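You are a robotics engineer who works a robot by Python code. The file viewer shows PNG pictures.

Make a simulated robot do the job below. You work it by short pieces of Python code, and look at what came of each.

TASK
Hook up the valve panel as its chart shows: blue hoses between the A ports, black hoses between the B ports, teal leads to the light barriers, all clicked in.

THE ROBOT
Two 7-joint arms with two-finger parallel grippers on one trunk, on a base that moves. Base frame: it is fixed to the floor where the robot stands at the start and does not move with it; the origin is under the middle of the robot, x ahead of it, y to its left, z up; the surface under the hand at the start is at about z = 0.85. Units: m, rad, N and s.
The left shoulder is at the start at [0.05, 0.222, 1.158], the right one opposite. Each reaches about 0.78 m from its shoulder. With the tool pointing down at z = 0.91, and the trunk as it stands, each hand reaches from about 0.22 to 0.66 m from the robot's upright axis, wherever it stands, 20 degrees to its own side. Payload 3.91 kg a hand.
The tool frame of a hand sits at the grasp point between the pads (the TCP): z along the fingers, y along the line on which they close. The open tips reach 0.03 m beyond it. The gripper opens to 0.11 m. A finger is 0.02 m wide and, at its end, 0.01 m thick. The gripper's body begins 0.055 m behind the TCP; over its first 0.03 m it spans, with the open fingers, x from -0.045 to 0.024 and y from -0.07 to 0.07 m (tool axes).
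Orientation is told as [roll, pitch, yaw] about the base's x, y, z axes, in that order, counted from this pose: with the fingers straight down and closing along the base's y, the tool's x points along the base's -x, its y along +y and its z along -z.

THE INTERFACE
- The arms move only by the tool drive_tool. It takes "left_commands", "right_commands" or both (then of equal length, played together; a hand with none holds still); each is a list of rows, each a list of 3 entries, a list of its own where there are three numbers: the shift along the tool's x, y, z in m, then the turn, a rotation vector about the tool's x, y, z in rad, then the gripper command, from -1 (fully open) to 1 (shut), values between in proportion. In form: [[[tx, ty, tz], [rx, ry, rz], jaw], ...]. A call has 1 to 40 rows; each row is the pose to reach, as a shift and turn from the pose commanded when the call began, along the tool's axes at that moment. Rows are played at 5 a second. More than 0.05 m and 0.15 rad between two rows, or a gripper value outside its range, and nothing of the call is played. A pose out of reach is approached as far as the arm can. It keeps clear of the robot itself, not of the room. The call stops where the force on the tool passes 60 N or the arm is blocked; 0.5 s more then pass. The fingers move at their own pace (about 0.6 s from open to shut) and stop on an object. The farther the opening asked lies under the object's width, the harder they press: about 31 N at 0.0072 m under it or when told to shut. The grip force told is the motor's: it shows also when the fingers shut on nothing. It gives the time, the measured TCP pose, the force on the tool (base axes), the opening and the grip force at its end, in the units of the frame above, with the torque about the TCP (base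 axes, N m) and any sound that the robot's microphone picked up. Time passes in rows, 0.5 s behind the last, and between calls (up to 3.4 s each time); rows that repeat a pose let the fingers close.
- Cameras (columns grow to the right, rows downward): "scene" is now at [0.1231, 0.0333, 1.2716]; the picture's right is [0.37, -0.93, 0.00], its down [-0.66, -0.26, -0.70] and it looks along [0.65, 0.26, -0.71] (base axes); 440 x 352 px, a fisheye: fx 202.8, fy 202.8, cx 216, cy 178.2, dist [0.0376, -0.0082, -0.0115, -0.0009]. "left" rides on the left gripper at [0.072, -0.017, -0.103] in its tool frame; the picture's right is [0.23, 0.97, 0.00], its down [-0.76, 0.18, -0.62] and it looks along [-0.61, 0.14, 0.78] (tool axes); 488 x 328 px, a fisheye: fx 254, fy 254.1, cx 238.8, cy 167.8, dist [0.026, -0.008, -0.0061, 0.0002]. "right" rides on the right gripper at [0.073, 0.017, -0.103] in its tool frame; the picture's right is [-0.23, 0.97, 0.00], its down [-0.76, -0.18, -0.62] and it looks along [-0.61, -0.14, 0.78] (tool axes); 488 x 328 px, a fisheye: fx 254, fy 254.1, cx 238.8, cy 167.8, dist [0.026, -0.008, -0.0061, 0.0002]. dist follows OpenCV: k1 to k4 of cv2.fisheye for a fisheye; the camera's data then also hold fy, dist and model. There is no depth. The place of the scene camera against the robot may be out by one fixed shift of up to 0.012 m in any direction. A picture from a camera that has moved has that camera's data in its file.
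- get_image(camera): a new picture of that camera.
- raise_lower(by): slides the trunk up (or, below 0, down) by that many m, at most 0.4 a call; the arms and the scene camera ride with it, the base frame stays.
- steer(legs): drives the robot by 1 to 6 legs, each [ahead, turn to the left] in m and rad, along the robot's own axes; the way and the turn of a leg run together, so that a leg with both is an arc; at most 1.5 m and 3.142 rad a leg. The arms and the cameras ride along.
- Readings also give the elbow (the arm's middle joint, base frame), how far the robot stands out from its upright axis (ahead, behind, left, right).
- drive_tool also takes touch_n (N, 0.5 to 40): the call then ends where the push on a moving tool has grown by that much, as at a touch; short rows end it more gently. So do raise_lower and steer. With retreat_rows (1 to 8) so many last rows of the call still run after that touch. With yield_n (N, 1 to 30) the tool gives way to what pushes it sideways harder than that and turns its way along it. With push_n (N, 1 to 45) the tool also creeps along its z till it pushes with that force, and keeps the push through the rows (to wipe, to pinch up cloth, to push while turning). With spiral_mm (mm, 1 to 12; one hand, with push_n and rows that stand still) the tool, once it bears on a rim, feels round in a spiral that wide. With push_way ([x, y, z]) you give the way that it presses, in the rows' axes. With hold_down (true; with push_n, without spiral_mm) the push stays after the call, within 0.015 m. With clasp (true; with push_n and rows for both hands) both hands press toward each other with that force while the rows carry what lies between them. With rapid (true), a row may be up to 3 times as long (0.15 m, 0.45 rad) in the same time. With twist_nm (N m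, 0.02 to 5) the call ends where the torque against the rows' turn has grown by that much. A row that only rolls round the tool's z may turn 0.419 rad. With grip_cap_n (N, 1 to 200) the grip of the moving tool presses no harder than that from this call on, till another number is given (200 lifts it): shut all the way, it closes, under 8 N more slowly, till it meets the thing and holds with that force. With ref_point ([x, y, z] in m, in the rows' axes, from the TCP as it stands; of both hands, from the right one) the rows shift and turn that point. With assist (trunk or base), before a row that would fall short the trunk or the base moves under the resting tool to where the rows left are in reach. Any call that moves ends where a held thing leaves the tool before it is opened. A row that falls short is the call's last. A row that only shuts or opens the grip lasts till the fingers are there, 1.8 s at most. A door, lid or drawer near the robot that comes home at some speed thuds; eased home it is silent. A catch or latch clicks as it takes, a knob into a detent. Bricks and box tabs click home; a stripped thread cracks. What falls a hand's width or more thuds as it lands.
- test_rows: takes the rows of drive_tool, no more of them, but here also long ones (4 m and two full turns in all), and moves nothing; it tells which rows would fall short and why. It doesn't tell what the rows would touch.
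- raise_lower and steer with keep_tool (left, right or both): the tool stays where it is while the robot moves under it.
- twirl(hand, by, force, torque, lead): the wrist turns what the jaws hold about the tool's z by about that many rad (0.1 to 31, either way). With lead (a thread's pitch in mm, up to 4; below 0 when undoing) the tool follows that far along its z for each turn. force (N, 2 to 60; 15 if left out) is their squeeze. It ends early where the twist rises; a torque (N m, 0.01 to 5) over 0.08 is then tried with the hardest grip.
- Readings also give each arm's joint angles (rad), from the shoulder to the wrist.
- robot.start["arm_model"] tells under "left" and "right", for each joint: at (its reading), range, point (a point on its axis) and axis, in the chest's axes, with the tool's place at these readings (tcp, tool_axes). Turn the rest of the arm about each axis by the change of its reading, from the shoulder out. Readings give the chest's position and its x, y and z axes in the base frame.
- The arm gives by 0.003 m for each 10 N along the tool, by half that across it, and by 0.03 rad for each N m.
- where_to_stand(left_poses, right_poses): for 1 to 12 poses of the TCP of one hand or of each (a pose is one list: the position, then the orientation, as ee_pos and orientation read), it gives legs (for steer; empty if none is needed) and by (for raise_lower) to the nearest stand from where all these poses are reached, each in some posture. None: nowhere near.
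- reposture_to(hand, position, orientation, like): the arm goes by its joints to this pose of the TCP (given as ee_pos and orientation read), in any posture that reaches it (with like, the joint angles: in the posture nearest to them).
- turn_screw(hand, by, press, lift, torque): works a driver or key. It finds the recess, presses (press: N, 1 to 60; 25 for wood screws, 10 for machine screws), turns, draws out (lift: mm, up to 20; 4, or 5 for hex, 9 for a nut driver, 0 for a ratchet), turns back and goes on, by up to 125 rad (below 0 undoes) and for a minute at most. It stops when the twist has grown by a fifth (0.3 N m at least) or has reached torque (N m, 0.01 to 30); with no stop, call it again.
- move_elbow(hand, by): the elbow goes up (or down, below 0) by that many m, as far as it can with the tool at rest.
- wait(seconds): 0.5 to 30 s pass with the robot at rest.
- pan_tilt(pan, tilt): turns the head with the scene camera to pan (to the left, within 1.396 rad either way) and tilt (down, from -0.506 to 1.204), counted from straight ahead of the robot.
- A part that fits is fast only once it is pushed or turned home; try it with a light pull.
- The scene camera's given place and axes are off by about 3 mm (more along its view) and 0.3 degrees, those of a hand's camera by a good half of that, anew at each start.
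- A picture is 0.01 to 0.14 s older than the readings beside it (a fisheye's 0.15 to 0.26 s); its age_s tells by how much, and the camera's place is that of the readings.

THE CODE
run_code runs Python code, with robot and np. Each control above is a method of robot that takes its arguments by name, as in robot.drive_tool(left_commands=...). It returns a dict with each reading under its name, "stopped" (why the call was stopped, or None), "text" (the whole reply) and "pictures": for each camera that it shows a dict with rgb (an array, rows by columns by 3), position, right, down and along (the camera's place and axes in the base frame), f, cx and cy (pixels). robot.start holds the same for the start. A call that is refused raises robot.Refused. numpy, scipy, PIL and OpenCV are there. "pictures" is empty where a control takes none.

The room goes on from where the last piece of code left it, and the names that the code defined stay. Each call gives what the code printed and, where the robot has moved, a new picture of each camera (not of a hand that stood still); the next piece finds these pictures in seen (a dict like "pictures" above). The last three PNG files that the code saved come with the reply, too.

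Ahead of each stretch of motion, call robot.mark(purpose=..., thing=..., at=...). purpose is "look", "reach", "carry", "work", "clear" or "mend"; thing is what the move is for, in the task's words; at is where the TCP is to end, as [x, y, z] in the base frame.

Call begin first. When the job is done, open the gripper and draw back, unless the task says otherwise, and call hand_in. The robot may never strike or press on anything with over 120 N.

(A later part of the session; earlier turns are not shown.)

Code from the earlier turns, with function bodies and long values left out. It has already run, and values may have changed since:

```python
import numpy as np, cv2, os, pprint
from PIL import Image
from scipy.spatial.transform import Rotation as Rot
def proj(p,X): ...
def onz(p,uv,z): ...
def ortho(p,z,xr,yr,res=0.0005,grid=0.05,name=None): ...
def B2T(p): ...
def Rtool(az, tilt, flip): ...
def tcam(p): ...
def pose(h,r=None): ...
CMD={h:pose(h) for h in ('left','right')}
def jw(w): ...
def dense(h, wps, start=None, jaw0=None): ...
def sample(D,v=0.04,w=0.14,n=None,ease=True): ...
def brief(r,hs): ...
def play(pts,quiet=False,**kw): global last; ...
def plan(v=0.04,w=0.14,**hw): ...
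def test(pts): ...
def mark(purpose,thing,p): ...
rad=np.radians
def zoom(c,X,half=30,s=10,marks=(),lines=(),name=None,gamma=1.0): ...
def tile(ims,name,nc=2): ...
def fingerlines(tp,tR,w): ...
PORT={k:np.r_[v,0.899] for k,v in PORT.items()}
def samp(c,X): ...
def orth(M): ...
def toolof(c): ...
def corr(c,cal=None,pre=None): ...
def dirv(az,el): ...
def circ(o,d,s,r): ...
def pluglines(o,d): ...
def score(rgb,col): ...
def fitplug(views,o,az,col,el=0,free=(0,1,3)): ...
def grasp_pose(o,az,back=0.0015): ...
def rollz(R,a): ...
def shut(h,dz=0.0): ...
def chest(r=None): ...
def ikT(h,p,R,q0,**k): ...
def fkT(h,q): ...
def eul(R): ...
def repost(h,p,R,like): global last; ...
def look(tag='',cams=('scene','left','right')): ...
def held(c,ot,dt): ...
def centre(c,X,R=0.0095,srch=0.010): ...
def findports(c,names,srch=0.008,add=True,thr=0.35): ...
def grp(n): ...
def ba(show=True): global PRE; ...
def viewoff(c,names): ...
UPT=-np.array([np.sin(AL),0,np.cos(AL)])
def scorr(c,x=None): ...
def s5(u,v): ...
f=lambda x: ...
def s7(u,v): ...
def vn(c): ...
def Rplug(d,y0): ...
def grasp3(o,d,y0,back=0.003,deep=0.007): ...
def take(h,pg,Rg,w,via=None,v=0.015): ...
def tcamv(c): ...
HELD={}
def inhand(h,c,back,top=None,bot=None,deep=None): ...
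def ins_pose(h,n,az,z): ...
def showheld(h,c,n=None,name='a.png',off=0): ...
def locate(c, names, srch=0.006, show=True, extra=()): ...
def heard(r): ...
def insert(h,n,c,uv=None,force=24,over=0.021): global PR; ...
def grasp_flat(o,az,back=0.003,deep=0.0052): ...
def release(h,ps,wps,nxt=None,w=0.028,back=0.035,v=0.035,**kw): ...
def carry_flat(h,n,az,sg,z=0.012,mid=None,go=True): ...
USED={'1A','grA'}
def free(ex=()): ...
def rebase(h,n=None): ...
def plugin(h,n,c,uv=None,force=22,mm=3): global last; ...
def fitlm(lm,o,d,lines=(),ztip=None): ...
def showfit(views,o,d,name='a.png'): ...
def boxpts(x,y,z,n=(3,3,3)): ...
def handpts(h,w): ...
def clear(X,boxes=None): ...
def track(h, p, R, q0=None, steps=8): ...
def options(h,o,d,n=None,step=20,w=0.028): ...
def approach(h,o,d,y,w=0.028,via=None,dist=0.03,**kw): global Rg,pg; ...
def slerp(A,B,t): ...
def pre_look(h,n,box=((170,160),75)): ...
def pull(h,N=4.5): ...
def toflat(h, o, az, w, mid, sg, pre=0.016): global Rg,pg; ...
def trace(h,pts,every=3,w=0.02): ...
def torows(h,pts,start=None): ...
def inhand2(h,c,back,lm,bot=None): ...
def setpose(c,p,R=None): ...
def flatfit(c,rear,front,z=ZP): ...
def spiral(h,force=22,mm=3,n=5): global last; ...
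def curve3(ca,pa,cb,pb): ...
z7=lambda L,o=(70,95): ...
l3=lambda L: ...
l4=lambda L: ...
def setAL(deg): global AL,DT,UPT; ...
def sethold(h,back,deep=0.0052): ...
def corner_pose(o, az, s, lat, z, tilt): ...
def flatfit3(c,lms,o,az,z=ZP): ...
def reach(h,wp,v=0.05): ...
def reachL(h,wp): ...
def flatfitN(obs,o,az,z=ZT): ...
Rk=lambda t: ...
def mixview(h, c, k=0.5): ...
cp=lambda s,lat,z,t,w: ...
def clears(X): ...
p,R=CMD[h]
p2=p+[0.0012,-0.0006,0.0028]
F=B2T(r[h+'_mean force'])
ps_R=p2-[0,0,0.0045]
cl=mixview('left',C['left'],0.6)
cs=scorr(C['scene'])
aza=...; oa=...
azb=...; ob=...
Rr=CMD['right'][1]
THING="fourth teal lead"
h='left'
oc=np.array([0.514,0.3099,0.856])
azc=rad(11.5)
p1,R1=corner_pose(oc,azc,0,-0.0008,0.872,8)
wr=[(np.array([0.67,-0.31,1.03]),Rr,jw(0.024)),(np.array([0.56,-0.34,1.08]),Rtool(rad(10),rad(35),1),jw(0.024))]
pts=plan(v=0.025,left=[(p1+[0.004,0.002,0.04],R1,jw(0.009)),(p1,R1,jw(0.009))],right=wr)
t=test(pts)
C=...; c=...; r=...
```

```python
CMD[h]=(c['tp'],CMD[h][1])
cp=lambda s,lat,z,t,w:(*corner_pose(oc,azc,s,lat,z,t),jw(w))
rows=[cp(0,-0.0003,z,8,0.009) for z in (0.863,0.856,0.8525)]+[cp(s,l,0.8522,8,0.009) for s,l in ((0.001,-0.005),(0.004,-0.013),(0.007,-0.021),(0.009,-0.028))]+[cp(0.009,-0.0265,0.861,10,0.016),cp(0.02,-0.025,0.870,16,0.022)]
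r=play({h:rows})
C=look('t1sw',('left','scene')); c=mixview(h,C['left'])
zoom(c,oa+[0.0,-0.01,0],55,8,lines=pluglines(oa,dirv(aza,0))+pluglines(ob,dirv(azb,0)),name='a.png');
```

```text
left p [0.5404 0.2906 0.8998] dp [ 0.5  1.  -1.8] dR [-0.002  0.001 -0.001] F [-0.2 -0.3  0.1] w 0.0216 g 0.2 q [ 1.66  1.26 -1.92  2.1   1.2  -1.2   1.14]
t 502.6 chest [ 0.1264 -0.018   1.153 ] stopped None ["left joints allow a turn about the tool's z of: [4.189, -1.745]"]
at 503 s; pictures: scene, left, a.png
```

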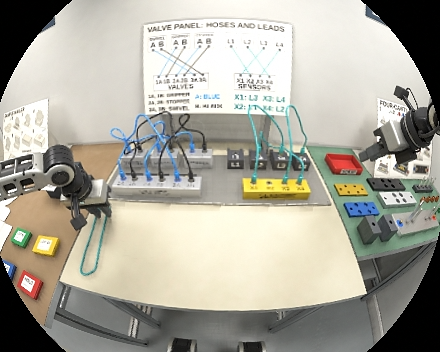

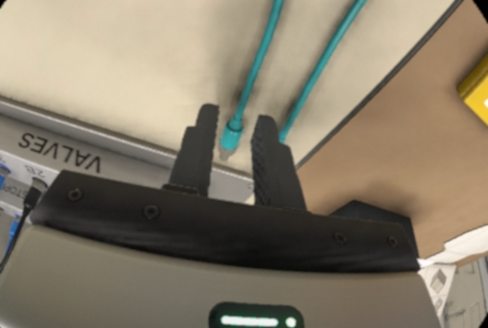

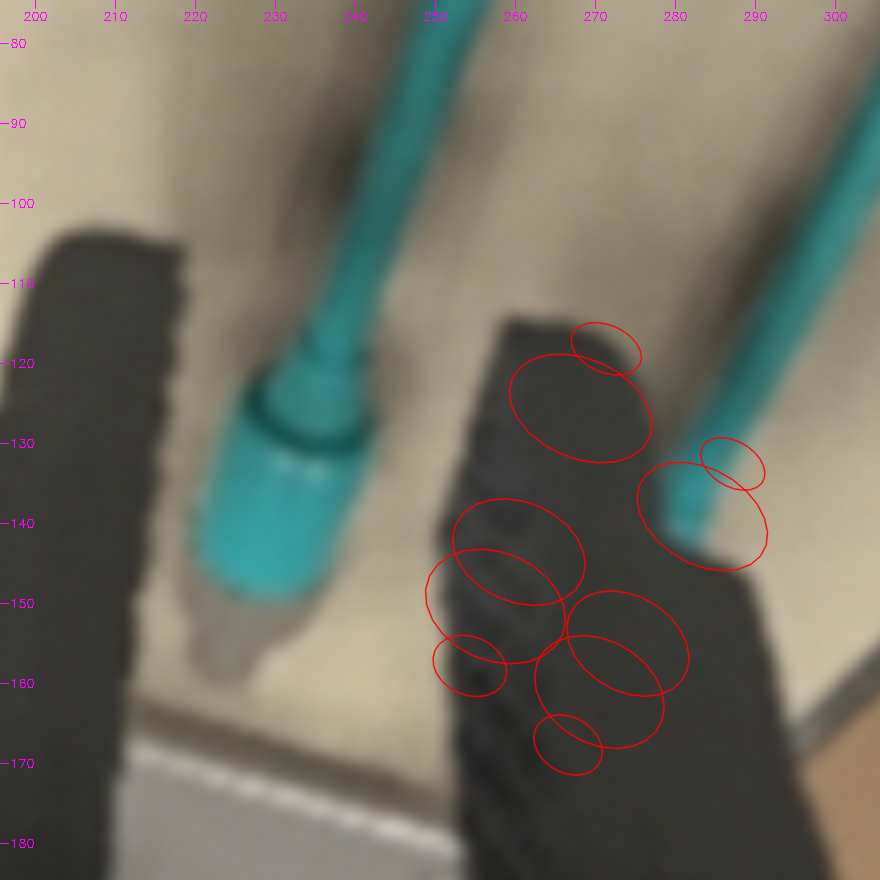

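```python
o,az=flatfitN([(c,-0.0095,(234.2,125.3),0.7),(c,0.0095,(228.6,143.3),0.7),(c,0.027,(223.6,157.5),0.9)],oa+[0,-0.024,0],aza)
setAL(25); CMD[h]=(c['tp'],CMD[h][1]); pg,Rg=grasp_flat(o,az,back=0.0075,deep=0.0058); print(pg)
r=take(h,pg,Rg,0.022,via=pg+[-0.003,0,0.009],v=0.011)
sethold(h,0.0075,0.0058); C=look('held',(h,)); showheld(h,C[h])
```

```text
[0.5721 0.2997 0.1771] 10.1 [ 0.1  0.2 -0.3 -0.1  0.2 -0.2]
[0.5612 0.2977 0.8842]
left p [0.5608 0.2962 0.8841] dp [-0.4 -1.6 -0.1] dR [ 0.002  0.006 -0.002] F [0.4 0.7 0.9] w 0.0127 g 30.6 q [ 1.66  1.25 -2.01  2.1   0.98 -1.07  1.23]
t 504.7 chest [ 0.1258 -0.0169  1.1498] stopped None ["left joints allow a turn about the tool's z of: [4.363, -1.745]"]
at 505 s; pictures: scene, left, a.png
```

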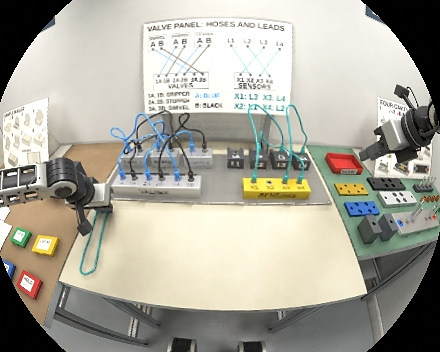

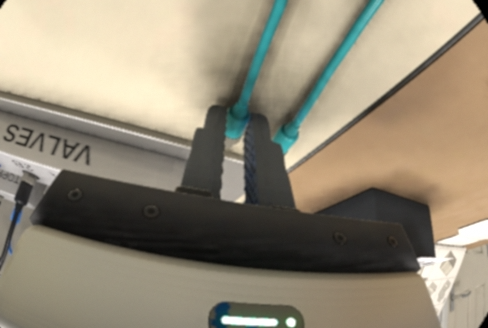

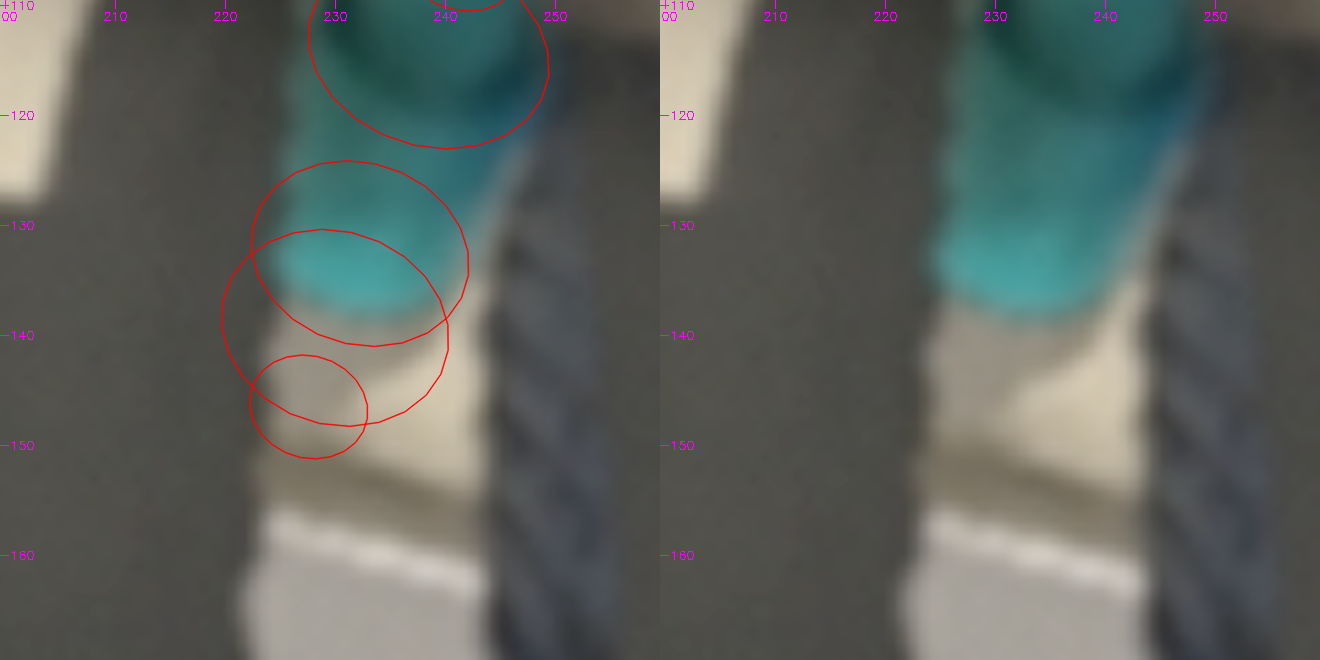

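```python
sethold(h,0.0062,0.0048)
pg,Rg=CMD[h]
for az in (-10,-20,-30):
    pi_,Ri=ins_pose(h,'X2',rad(az),0.014)
    rv=Rot.from_matrix(Rg.T@Ri).as_rotvec(); a=np.linalg.norm(rv)
    if rv[2]<0: rv=rv/a*(a-2*np.pi)
    Rk=lambda t:Rg@Rot.from_rotvec(rv*t).as_matrix()
    wp=[(pg+[-0.005,-0.005,0.05],Rk(0.04),1),(np.array([0.54,0.17,1.0]),Rk(0.3),1),(np.array([0.545,0.02,1.005]),Rk(0.58),1),(np.array([0.57,-0.09,0.99]),Rk(0.85),1),(pi_-0.04*Ri[:,2]+[0,0,0.018],Rk(0.98),1),(pi_,Ri,1)]
    print(az,pi_,reachL(h,wp+[(pi_-[0,0,0.025],Ri,1)]))
    pts=plan(v=0.026,left=wp); t=test(pts); trace(h,pts[h],10)
    print(min(clear(handpts(h,0.0125)@R.T+p) for p,R,j in pts[h][2:]), clear(handpts(h,0.026)@Ri.T+pi_-[0,0,0.024]))
```

```text
-10 [ 0.6436 -0.1443  0.942 ] every row is in reach
29 rows: every row is in reach
1 [0.56  0.297 0.9  ] [ 1.69  1.26 -1.99  2.12  1.   -1.11  1.19] 0.000 elbow [0.29 0.48 1.15]
11 [0.541 0.125 1.002] [ 1.9   0.49 -1.97  2.28  1.01 -1.76  0.79] 0.000 elbow [0.44 0.33 1.23]
21 [ 0.561 -0.064  0.995] [ 2.02 -0.2  -2.15  1.94  0.87 -1.59 -0.15] 0.000 elbow [0.44 0.13 1.26]
29 [ 0.644 -0.144  0.942] [ 1.84 -0.29 -2.29  1.52  0.63 -1.14 -0.91] 0.000 elbow [0.45 0.1  1.21]
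0.015844892223835172 0.004750789896890317
-20 [ 0.6448 -0.1398  0.942 ] every row is in reach
29 rows: every row is in reach
1 [0.56  0.297 0.9  ] [ 1.69  1.26 -1.99  2.13  1.   -1.12  1.19] 0.000 elbow [0.29 0.48 1.15]
11 [0.541 0.125 1.002] [ 1.89  0.51 -1.99  2.33  0.9  -1.77  0.79] 0.000 elbow [0.44 0.33 1.23]
21 [ 0.56  -0.065  0.995] [ 2.03 -0.16 -2.2   2.03  0.71 -1.53 -0.12] 0.000 elbow [0.44 0.14 1.27]
29 [ 0.645 -0.14   0.942] [ 1.89 -0.23 -2.36  1.6   0.47 -0.99 -0.85] 0.000 elbow [0.45 0.12 1.23]
0.009867915487472546 0.001635015865814855
-30 [ 0.6467 -0.1356  0.942 ] every row is in reach
30 rows: every row is in reach
1 [0.56  0.297 0.901] [ 1.69  1.26 -1.99  2.13  0.99 -1.12  1.19] 0.000 elbow [0.29 0.48 1.15]
11 [0.54  0.133 1.002] [ 1.87  0.56 -2.02  2.38  0.78 -1.77  0.82] 0.000 elbow [0.43 0.34 1.22]
21 [ 0.557 -0.057  0.997] [ 2.03 -0.11 -2.25  2.12  0.55 -1.53 -0.01] 0.000 elbow [0.45 0.15 1.27]
30 [ 0.647 -0.136  0.942] [ 1.94 -0.18 -2.43  1.65  0.26 -0.83 -0.74] 0.000 elbow [0.45 0.14 1.24]
0.004775222027247593 -0.0014937651296392795
at 505 s; pictures: scene
```

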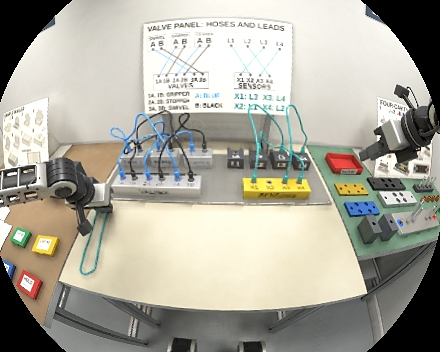

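```python
pi_,Ri=ins_pose(h,'X2',rad(-11),0.014)
rv=Rot.from_matrix(Rg.T@Ri).as_rotvec(); a=np.linalg.norm(rv)
if rv[2]<0: rv=rv/a*(a-2*np.pi)
Rk=lambda t:Rg@Rot.from_rotvec(rv*t).as_matrix()
wp=[(pg+[-0.005,-0.005,0.05],Rk(0.04),1),(np.array([0.54,0.17,1.0]),Rk(0.3),1),(np.array([0.545,0.02,1.005]),Rk(0.58),1),(np.array([0.565,-0.095,0.99]),Rk(0.85),1),(pi_-0.04*Ri[:,2]+[0,0,0.018],Rk(0.98),1),(pi_,Ri,1)]
pts=plan(v=0.022,left=wp); t=test(pts)
if 'every row' in t['text']:
    mark("carry",THING+" to X2",pi_); r=play(pts); c=pre_look(h,'X2')
```

```text
30 rows: every row is in reach
left p [ 0.6425 -0.145   0.9409] dp [-1.2 -1.2 -1.1] dR [-0.003  0.004 -0.001] F [0.5 0.3 0.2] w 0.0125 g 31.0 q [ 1.67 -0.17 -2.12  1.52  0.47 -1.24 -1.1 ]
t 511.2 chest [ 0.1258 -0.017   1.1522] stopped None ["left joints allow a turn about the tool's z of: [2.269, -4.538]"]
located by ['L1'] shift [ 0.4 -0.7  0.3 -0.  -0.4 -0.8] res [ 0.1 -0. ]
at 511 s; pictures: scene, left, a.png
```

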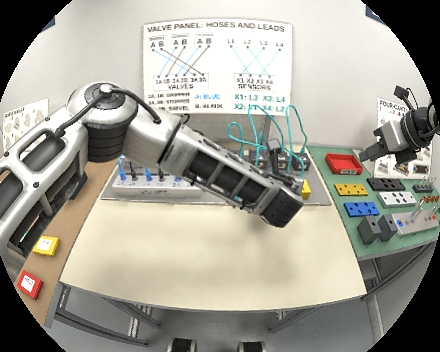

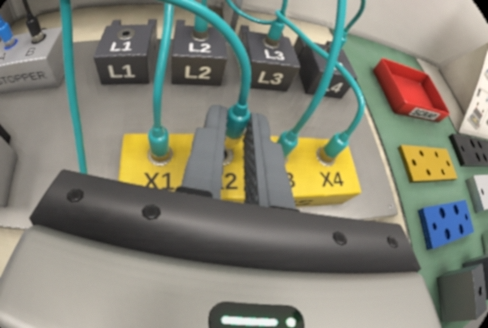

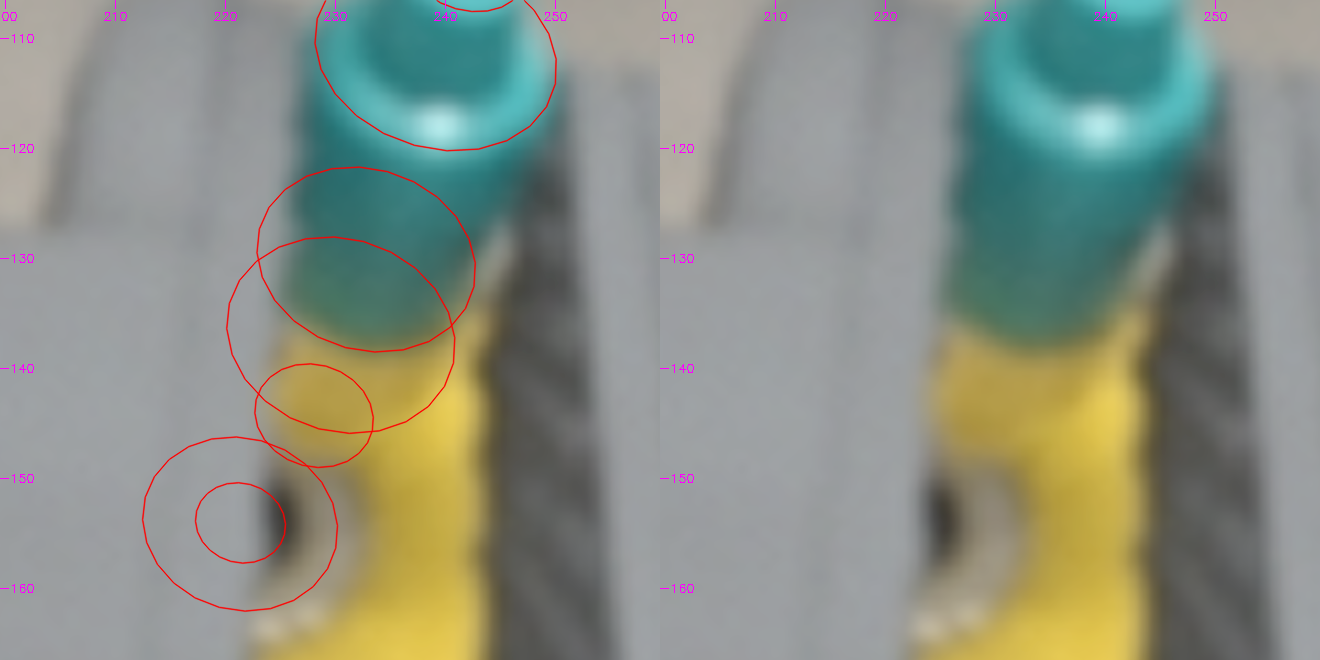

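```python
r,c2=plugin(h,'X2',c,uv=(221.6,154.3)); print(heard(r))
if 'snap' in r['text'] or 'click' in r['text']:
    Fz,ps=pull(h)
C=look('x2in',('scene','right')); zoom(C['right'],(70,90),70,7,name='a.png');
```

```text
correction [ -0.    1.9 -14.6] turn [ 0.002 -0.005  0.   ]
left p [ 0.6424 -0.1428  0.9177] dp [ -0.9   1.5 -12.3] dR [-0.008 -0.041 -0.005] F [-0.9  0.6  0.5] w 0.0125 g 31.8 q [ 1.61 -0.18 -2.17  1.49  0.36 -1.26 -1.04]
t 515.9 chest [ 0.1255 -0.0169  1.1518] stopped stopped in row 5 (left hand): it sank and bears again, or is held from two sides; the commanded pose is now the measured one ["left joints allow a turn about the tool's z of: [2.269, -4.538]", 'the left tool went since the first touch: [0.0003, 0.0001, -0.0077]', 'heard: snap', 'stopped in row 5 (left hand): it sank and bears again, or is held from two sides; the commanded pose is now the measured one']
tip rel. port [ 0.2  0.1 -9.4]
['heard: snap']
pull [-1.9 -0.3 -4.4] []
at 517 s; pictures: scene, left, a.png
```

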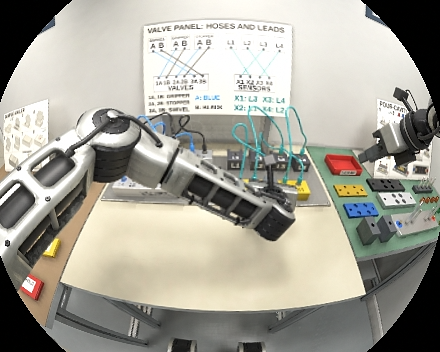

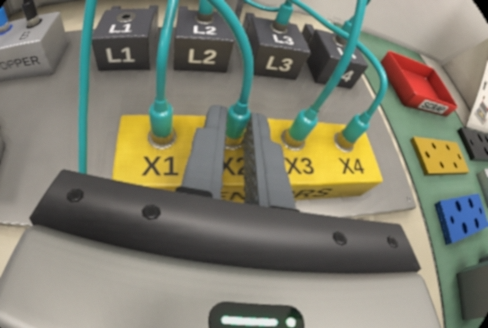

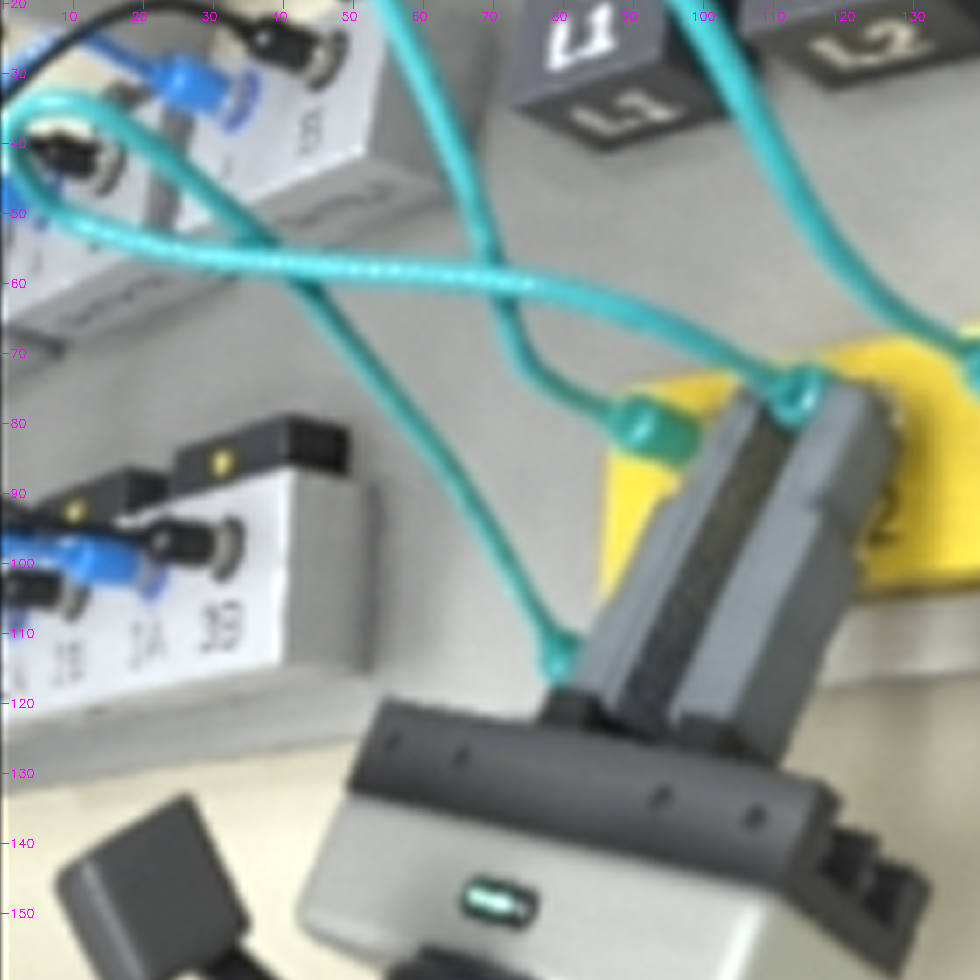

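```python
USED.add('X2'); R=CMD[h][1]
r=release(h,ps,[(ps-0.075*R[:,2]+[0,0,0.012],R,jw(0.024)),(np.array([0.545,-0.05,1.0]),Rtool(rad(-10),rad(36),1),jw(0.024))],(THING+", second plug",np.array([0.61,-0.075,0.87])),w=0.024)
C=look('free_t1',('left','scene','right'))
c=locate(C['left'],free()); cs=scorr(C['scene']); cr=locate(C['right'],free())
Image.fromarray(cv2.resize(C['left']['rgb'],None,fx=2.5,fy=2.5,interpolation=cv2.INTER_CUBIC)).save('b.png')
tile([zoom(cs,(245,190),35,9),zoom(cr,(70,95),63,5)],'a.png');
```

```text
released, F [ 0.6  0.7 -0.4] []
left p [ 0.5458 -0.0512  0.9984] dp [ 0.8 -1.2 -1.6] dR [-0.002  0.008 -0.003] F [-1.1  0.4  0.1] w 0.0242 g 0.0 q [ 1.76  0.23 -1.76  2.01  1.05 -1.4  -1.44]
t 520.5 chest [ 0.1258 -0.0156  1.16  ] stopped None ["left joints allow a turn about the tool's z of: [1.745, -5.061]"]
no ports seen
located by ['L1'] shift [ 0.7  0.1  0.7  1.3 -1.7 -0.9] res [-0.1 -0.2]
at 521 s; pictures: scene, left, b.png, a.png
```

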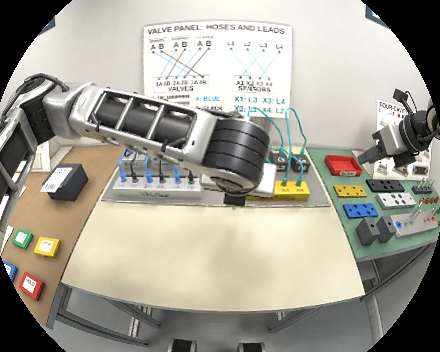

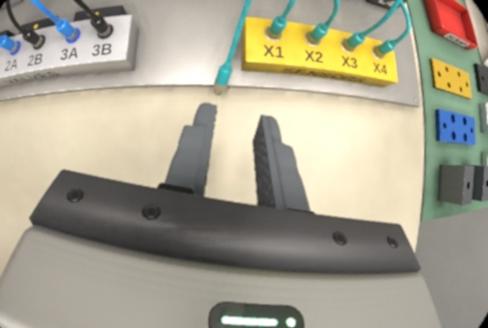

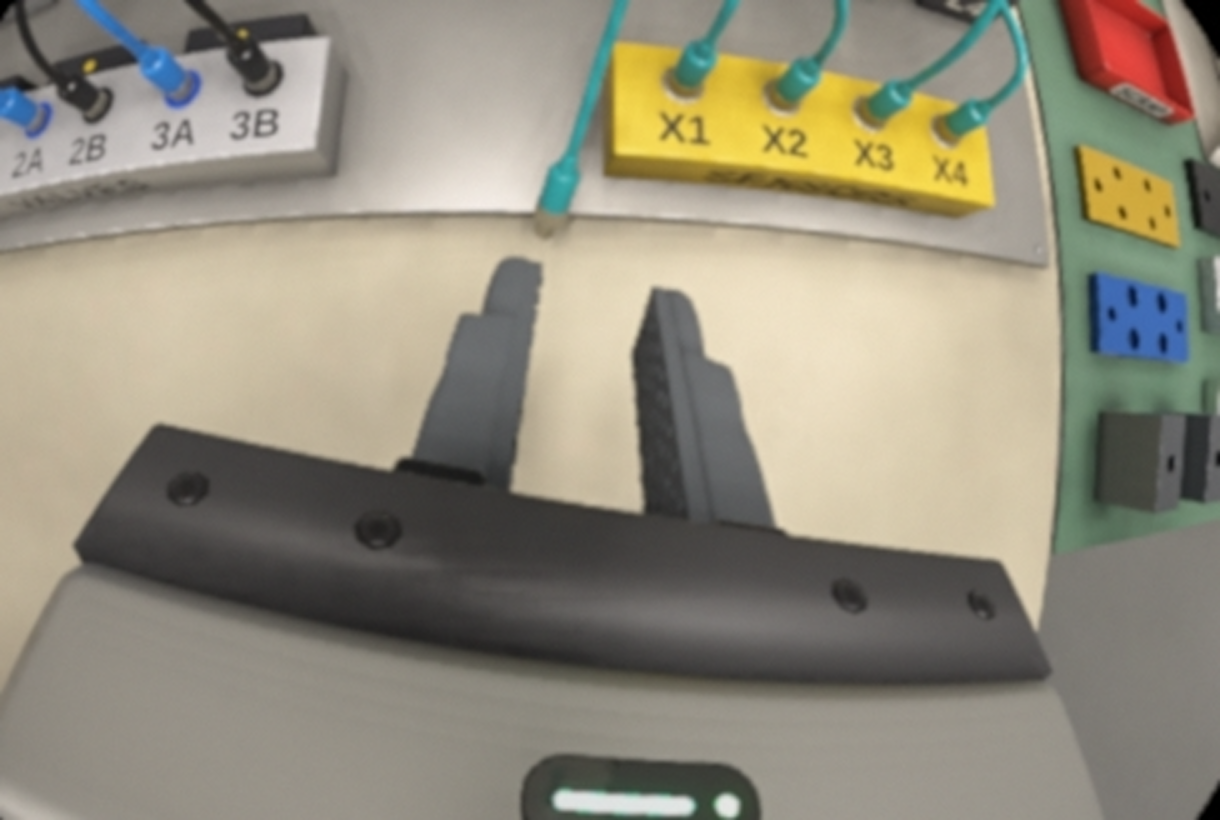

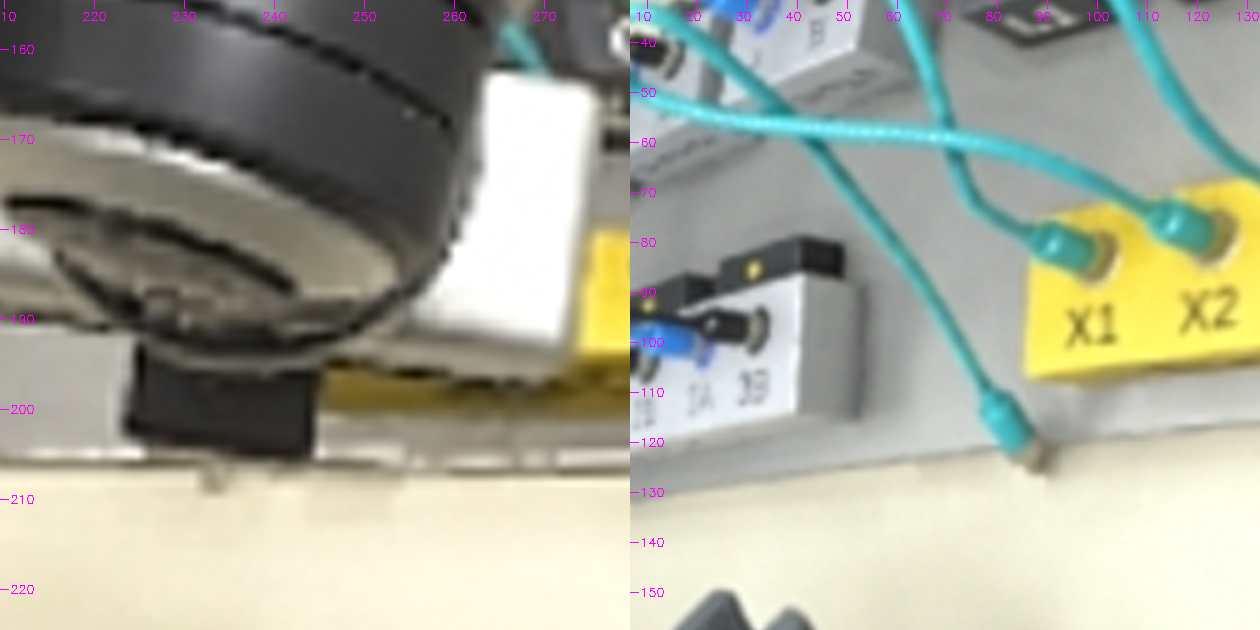

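```python
tile([zoom(c,(223,78),22,14),zoom(cr,(84,118),14,22)],'a.png')
```

```text
at 521 s; pictures: a.png
```

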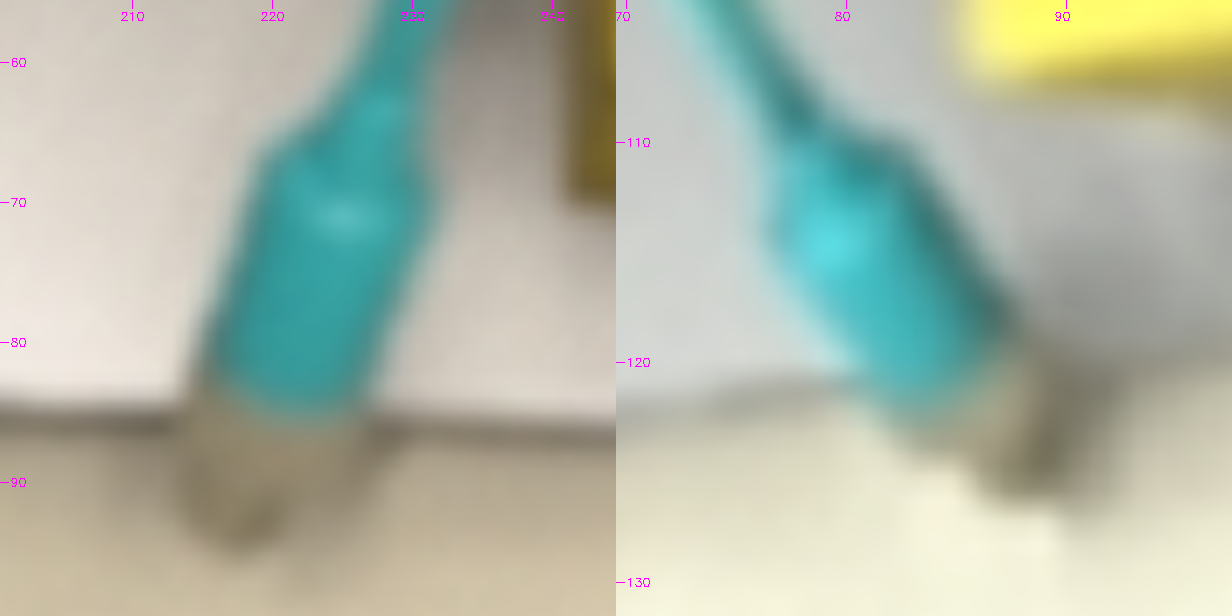

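```python
c=mixview(h,c)
lm=[(c,-0.0095,(225.3,68),0.8),(c,0.0095,(221,81.8),0.6),(c,0.027,(217.5,93),0.7),(cr,-0.0095,(79.8,112.5),1),(cr,0.0095,(84.3,119.5),1),(cr,0.027,(88.2,125),1)]
o,d=fitlm(lm,np.array([0.625,-0.055,0.875]),np.array([-0.65,0.05,-0.75]),lines=[(c,(229.5,57),1.5),(cr,(75,105),1.5)],ztip=0.8548)
tile([zoom(c,o,22,14,lines=pluglines(o,d)),zoom(cr,o,14,22,lines=pluglines(o,d))],'a.png')
setAL(45); op=options(h,o,d,step=15,w=0.022)
```

```text
o [ 0.6223 -0.0538  0.8742] d [-0.545  0.175 -0.82 ] tip [ 0.6076 -0.0491  0.852 ] res [ 0.6 -0.9  0.3 -1.  -0.2 -0.  -0.4  1.2 -0.4  1.3 -0.3  2.  -0.2 -0.5 -1.8] sd [0.0005 0.0004 0.001  0.0333 0.0274]
-15 z [ 0.19  0.38 -0.91] y [ 0.22 -0.92 -0.34] clear 0.003 turn 0.68 ik 0.000 margin 0.18 [ 1.5 -0.2 -1.9  1.   1.4 -1.6 -1.7]
0 z [ 0.21  0.2  -0.96] y [ 0.   -0.98 -0.21] clear 0.006 turn 0.51 ik 0.000 margin 0.34 [ 1.5 -0.1 -1.8  1.2  1.4 -1.5 -1.8]
15 z [ 0.19  0.02 -0.98] y [-0.22 -0.97 -0.06] clear 0.011 turn 0.45 ik 0.000 margin 0.48 [ 1.5  0.1 -1.8  1.3  1.4 -1.3 -2. ]
30 z [ 0.13 -0.15 -0.98] y [-0.42 -0.9   0.09] clear 0.012 turn 0.53 ik 0.000 margin 0.59 [ 1.5  0.2 -1.7  1.4  1.5 -1.2 -2.3]
45 z [ 0.03 -0.31 -0.95] y [-0.59 -0.77  0.23] clear 0.008 turn 0.70 ik 0.000 margin 0.31 [ 1.5  0.3 -1.7  1.4  1.6 -1.1 -2.7]
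60 z [-0.09 -0.44 -0.9 ] y [-0.73 -0.59  0.36] clear 0.005 turn 0.92 ik 0.034 margin 0.03 [ 1.3  0.3 -1.5  1.3  1.7 -1.2 -3. ]
75 z [-0.23 -0.52 -0.82] y [-0.81 -0.36  0.46] clear 0.002 turn 1.15 ik 0.146 margin 0.03 [ 1.2  0.2 -1.2  1.1  1.6 -1.4 -3. ]
90 z [-0.39 -0.57 -0.73] y [-0.84 -0.11  0.53] clear -0.001 turn 1.39 ik 0.261 margin 0.03 [ 1.1  0.1 -1.   0.8  1.6 -1.6 -3. ]
at 521 s; pictures: a.png
```

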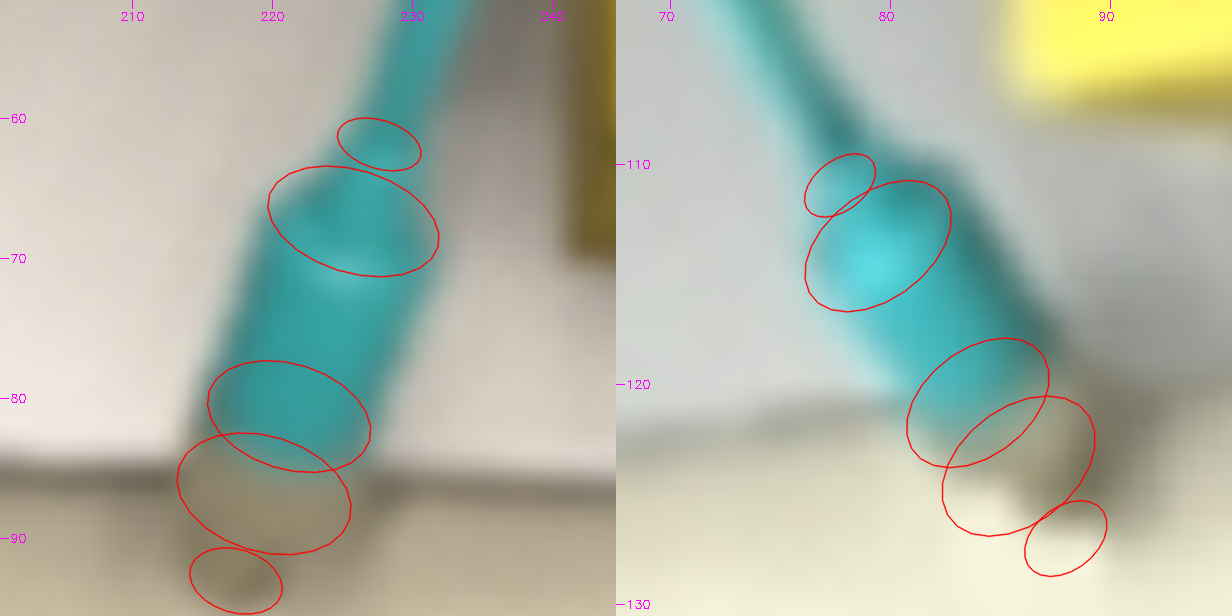

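```python
setAL(36); o=o+[0,0,0.0015]; op=options(h,o,d,step=10,w=0.022)
y=op[20][1][:,1]
c1=approach(h,o,d,y,w=0.024)
```

```text
-30 z [ 0.27  0.58 -0.77] y [ 0.42 -0.79 -0.45] clear -0.001 turn 0.83 ik 0.022 margin 0.03 [ 1.5 -0.4 -1.9  0.8  1.2 -1.8 -1.6]
-20 z [ 0.32  0.46 -0.83] y [ 0.29 -0.88 -0.38] clear 0.002 turn 0.67 ik 0.000 margin 0.14 [ 1.5 -0.3 -1.9  1.   1.3 -1.7 -1.6]
-10 z [ 0.35  0.33 -0.88] y [ 0.15 -0.94 -0.3 ] clear 0.003 turn 0.52 ik 0.000 margin 0.26 [ 1.6 -0.1 -1.9  1.2  1.2 -1.6 -1.6]
0 z [ 0.36  0.19 -0.91] y [ 0.   -0.98 -0.21] clear 0.006 turn 0.39 ik 0.000 margin 0.37 [ 1.6 -0.  -1.9  1.4  1.2 -1.4 -1.7]
10 z [ 0.35  0.06 -0.94] y [-0.15 -0.98 -0.11] clear 0.009 turn 0.31 ik 0.000 margin 0.48 [ 1.6  0.1 -1.8  1.5  1.2 -1.3 -1.8]
20 z [ 0.32 -0.08 -0.94] y [-0.29 -0.96 -0.01] clear 0.012 turn 0.32 ik 0.000 margin 0.58 [ 1.5  0.2 -1.8  1.5  1.2 -1.2 -2. ]
30 z [ 0.27 -0.21 -0.94] y [-0.42 -0.9   0.09] clear 0.010 turn 0.41 ik 0.000 margin 0.66 [ 1.5  0.3 -1.8  1.6  1.3 -1.1 -2.2]
40 z [ 0.2  -0.34 -0.92] y [-0.54 -0.82  0.18] clear 0.008 turn 0.54 ik 0.000 margin 0.60 [ 1.5  0.3 -1.8  1.5  1.4 -1.  -2.4]
50 z [ 0.12 -0.44 -0.89] y [-0.64 -0.72  0.27] clear 0.006 turn 0.69 ik 0.000 margin 0.30 [ 1.5  0.4 -1.7  1.5  1.6 -0.9 -2.7]
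60 z [ 0.02 -0.54 -0.84] y [-0.73 -0.59  0.36] clear 0.003 turn 0.85 ik 0.017 margin 0.03 [ 1.4  0.4 -1.6  1.4  1.7 -0.9 -3. ]
80 z [-0.2  -0.66 -0.72] y [-0.83 -0.28  0.49] clear -0.001 turn 1.18 ik 0.179 margin 0.03 [ 1.   0.3 -1.   1.1  1.6 -1.4 -3. ]
90 z [-0.32 -0.69 -0.65] y [-0.84 -0.11  0.53] clear -0.002 turn 1.35 ik 0.254 margin 0.03 [ 1.   0.2 -0.9  0.9  1.6 -1.5 -3. ]
5 rows: every row is in reach
left p [ 0.5964 -0.0479  0.9302] dp [ 1.9 -1.7 -2.4] dR [-0.001  0.007 -0.004] F [ 0.4 -0.4 -0.2] w 0.0242 g 0.1 q [ 1.62  0.21 -1.78  1.62  1.3  -1.24 -1.94]
t 521.9 chest [ 0.1258 -0.0158  1.16  ] stopped None ["left joints allow a turn about the tool's z of: [1.047, -5.934]"]
no ports seen
at 522 s; pictures: scene, left, a.png
```

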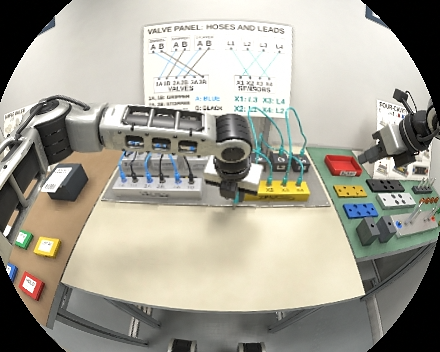

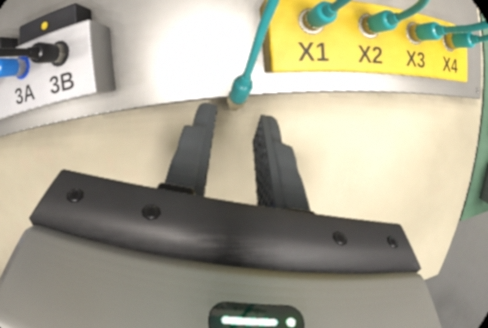

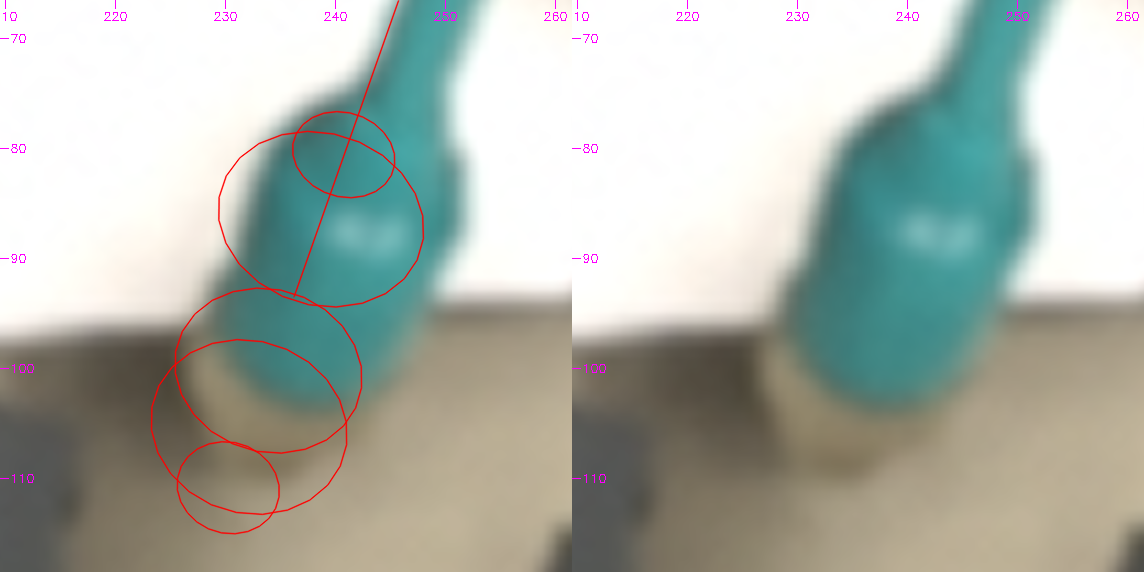

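```python
C=look('pre_t1',('left','scene','right')); c1=mixview(h,C['left']); cs=scorr(C['scene']); cr2=locate(C['right'],free())
ims=[zoom(c1,PORT[n],18,9,lines=[circ(PORT[n],np.array([0,0,1.]),0,r_) for r_ in ((0.0085,) if n[0]=='X' else (0.009,))]) for n in ('X1','X2','3B')]
ims2=[zoom(cs,o,18,9,lines=pluglines(o,d)),zoom(cr2,o,18,9,lines=pluglines(o,d)),zoom(c1,o,18,9)]
Image.fromarray(np.vstack([np.hstack(ims),np.hstack(ims2)])).save('a.png')
print([proj(c1,PORT[n]).round(1) for n in ('X1','X2','3B')])
```

```text
located by ['L1'] shift [ 0.6  0.2  0.7  1.4 -1.7 -0.7] res [-0.1 -0.2]
[array([311.1,  20.1]), array([369.3,  24.4]), array([56.5, 56.3])]
at 522 s; pictures: a.png
```

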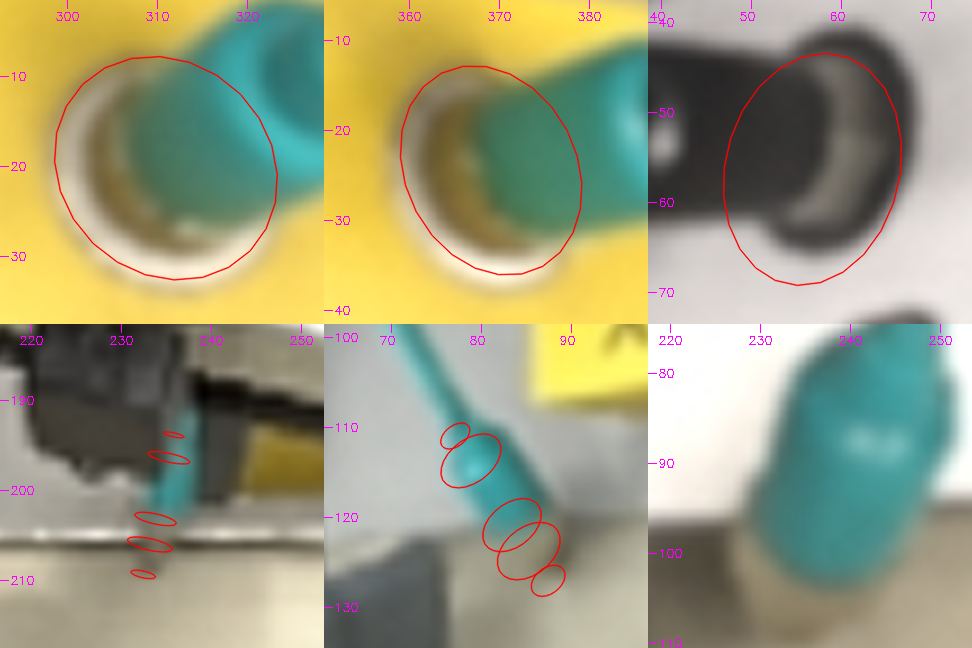

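```python
c1=locate(c1,[],extra=[('X1',np.array([311.3,20.6])),('X2',np.array([369.6,25.2])),('3B',np.array([58.2,53.3]))])
lm2=[(a_,s_,u_,g_*2.5) for a_,s_,u_,g_ in lm]+[(c1,-0.0095,(242.3,83.5),0.6),(c1,0.0095,(237.5,96.6),0.6),(c1,0.027,(233.6,106.2),0.9)]
o,d=fitlm(lm2,o,d,lines=[(c1,(248.5,69),2)],ztip=0.8548)
CMD[h]=(c1['tp'],CMD[h][1])
pg,Rg=grasp3(o,d,y,back=0.0045,deep=0.0060); print('clear',clear(handpts(h,0.024)@Rg.T+pg))
if clear(handpts(h,0.024)@Rg.T+pg)>0.003:
    r=take(h,pg,Rg,0.024,via=pg-0.014*Rg[:,2]+0.003*(Rg@UPT))
    sethold(h,0.0045,0.006)
    C=look('held',(h,'scene')); showheld(h,C[h])
```

```text
located by ['X1', 'X2', '3B'] shift [-0.7  0.   1.2  0.4 -0.3 10.1] res [ 0.3 -0.2 -0.2  0.  -0.1  0.3]
o [ 0.6236 -0.056   0.8757] d [-0.515  0.166 -0.841] tip [ 0.6097 -0.0515  0.853 ] res [ 1.4 -1.1  1.7 -1.5  1.2 -1.2 -0.1  0.1  0.   0.1  0.2  0.3 -0.1  0.3 -0.6  0.2 -0.4  0.8 -0.2 -1.2] sd [0.0003 0.0003 0.0013 0.0217 0.0202]
clear 0.009338432473851363
left p [ 0.6069 -0.0503  0.9006] dp [-4.4  2.4  0. ] dR [ 0.003  0.004 -0.004] F [-0.2  0.4 -0.3] w 0.0123 g 30.8 q [ 1.56  0.19 -1.83  1.58  1.2  -1.18 -1.92]
t 523.8 chest [ 0.1258 -0.0157  1.16  ] stopped None ["left joints allow a turn about the tool's z of: [1.047, -5.934]"]
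at 524 s; pictures: scene, left, a.png
```

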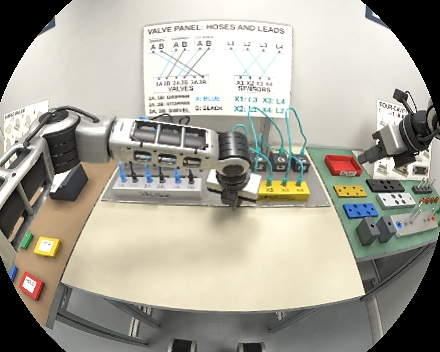

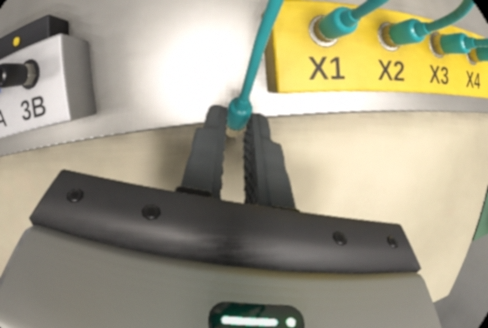

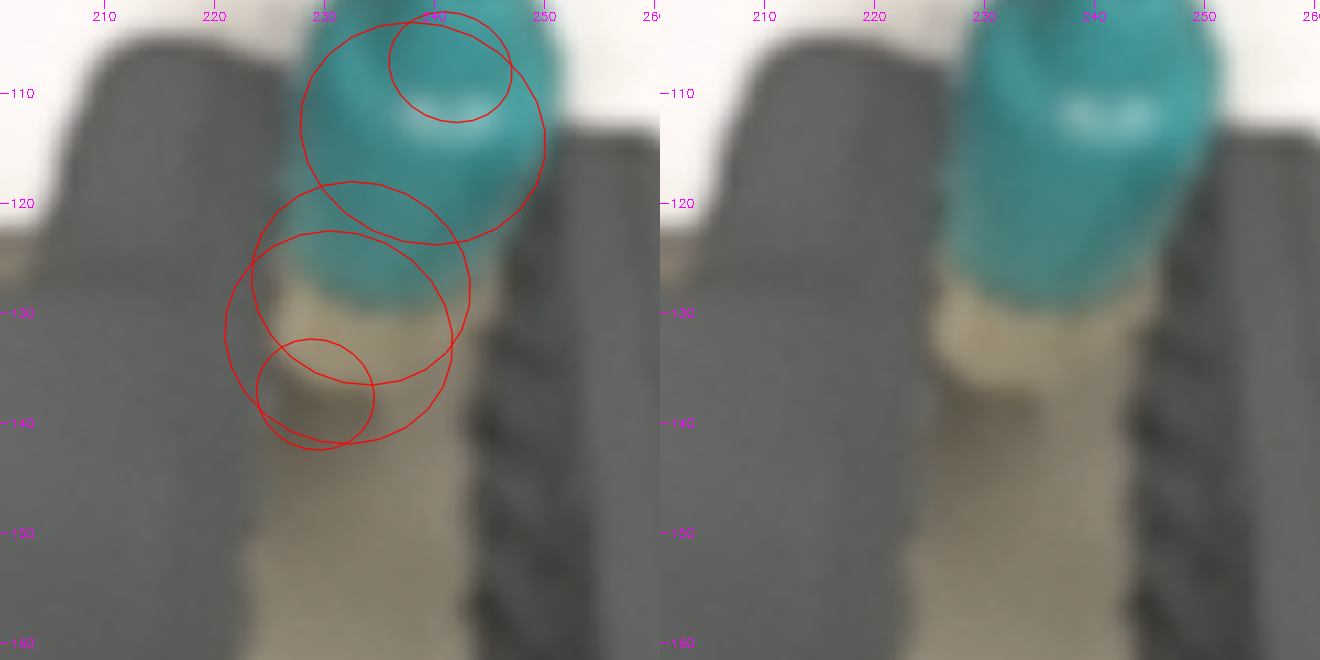

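```python
c=C[h]; zoom(c,(236,115),30,11,name='a.png')
inhand2(h,c,0.0045,[(0.027,132.0,0.8),(-0.0095,106,1.0)],bot=130.2)
cr3=locate(look('',('right',))['right'],free()); o_,d_=held(mixview(h,c),*HELD[h])
zoom(cr3,o_,25,12,lines=pluglines(o_,d_)+fingerlines(*CMD[h],0.0123),name='b.png');
```

```text
deep 0.0014 tilt -0.020 res [ 0.1  0.2 -0.2]
located by ['L1'] shift [ 0.6  0.2  0.7  1.3 -1.7 -0.8] res [-0.1 -0.2]
at 524 s; pictures: a.png, b.png
```

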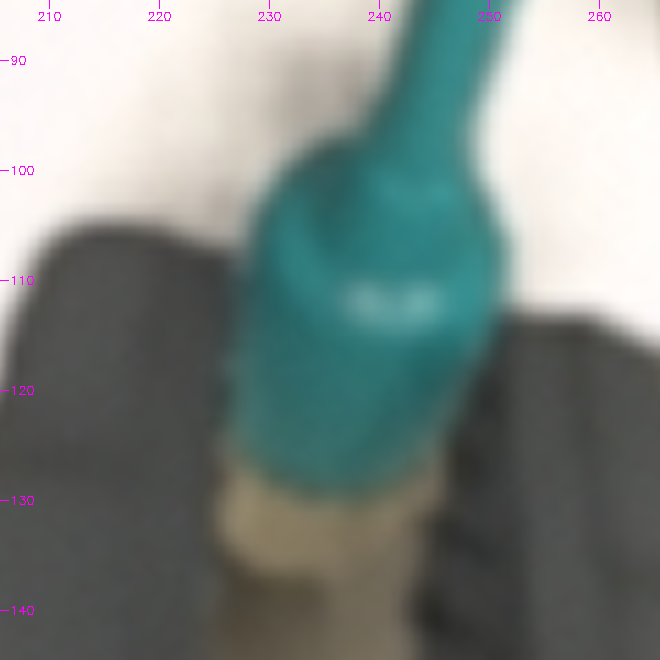

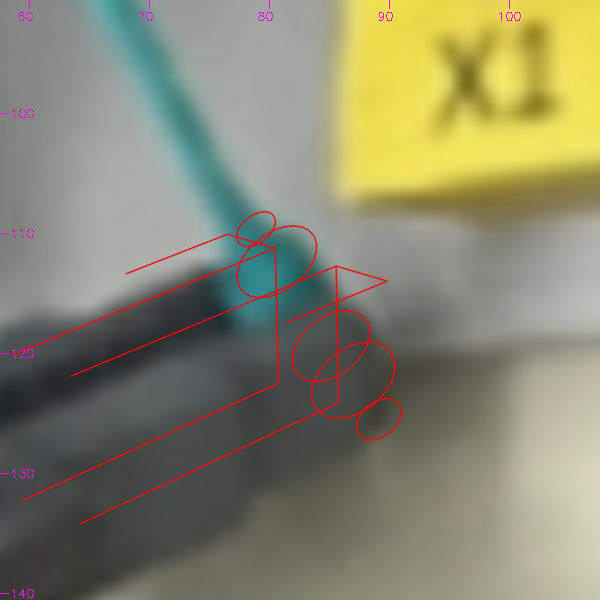

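```python
p,R=CMD[h]; p2=p-0.0046*(R@UPT); print(clear(handpts(h,0.02)@R.T+p2))
mark("mend",THING+", deeper grip on its second plug",p2)
r=play({h:[(p,R,jw(0.02)),(p,R,jw(0.02)),((p+p2)/2,R,jw(0.02)),(p2,R,jw(0.02)),(p2,R,jw(0.02))]+[(p2,R,1.0)]*3})
sethold(h,0.0045,0.006); C=look('held',(h,'scene')); showheld(h,C[h])
```

```text
0.006547624233375182
left p [ 0.6132 -0.0528  0.8968] dp [-1.8  1.  -1.3] dR [ 0.003  0.004 -0.004] F [ 1.  -0.6  0. ] w 0.0123 g 31.2 q [ 1.55  0.18 -1.83  1.54  1.2  -1.17 -1.94]
t 526.1 chest [ 0.1258 -0.0157  1.16  ] stopped None ["left joints allow a turn about the tool's z of: [1.047, -5.934]"]
at 526 s; pictures: scene, left, a.png
```

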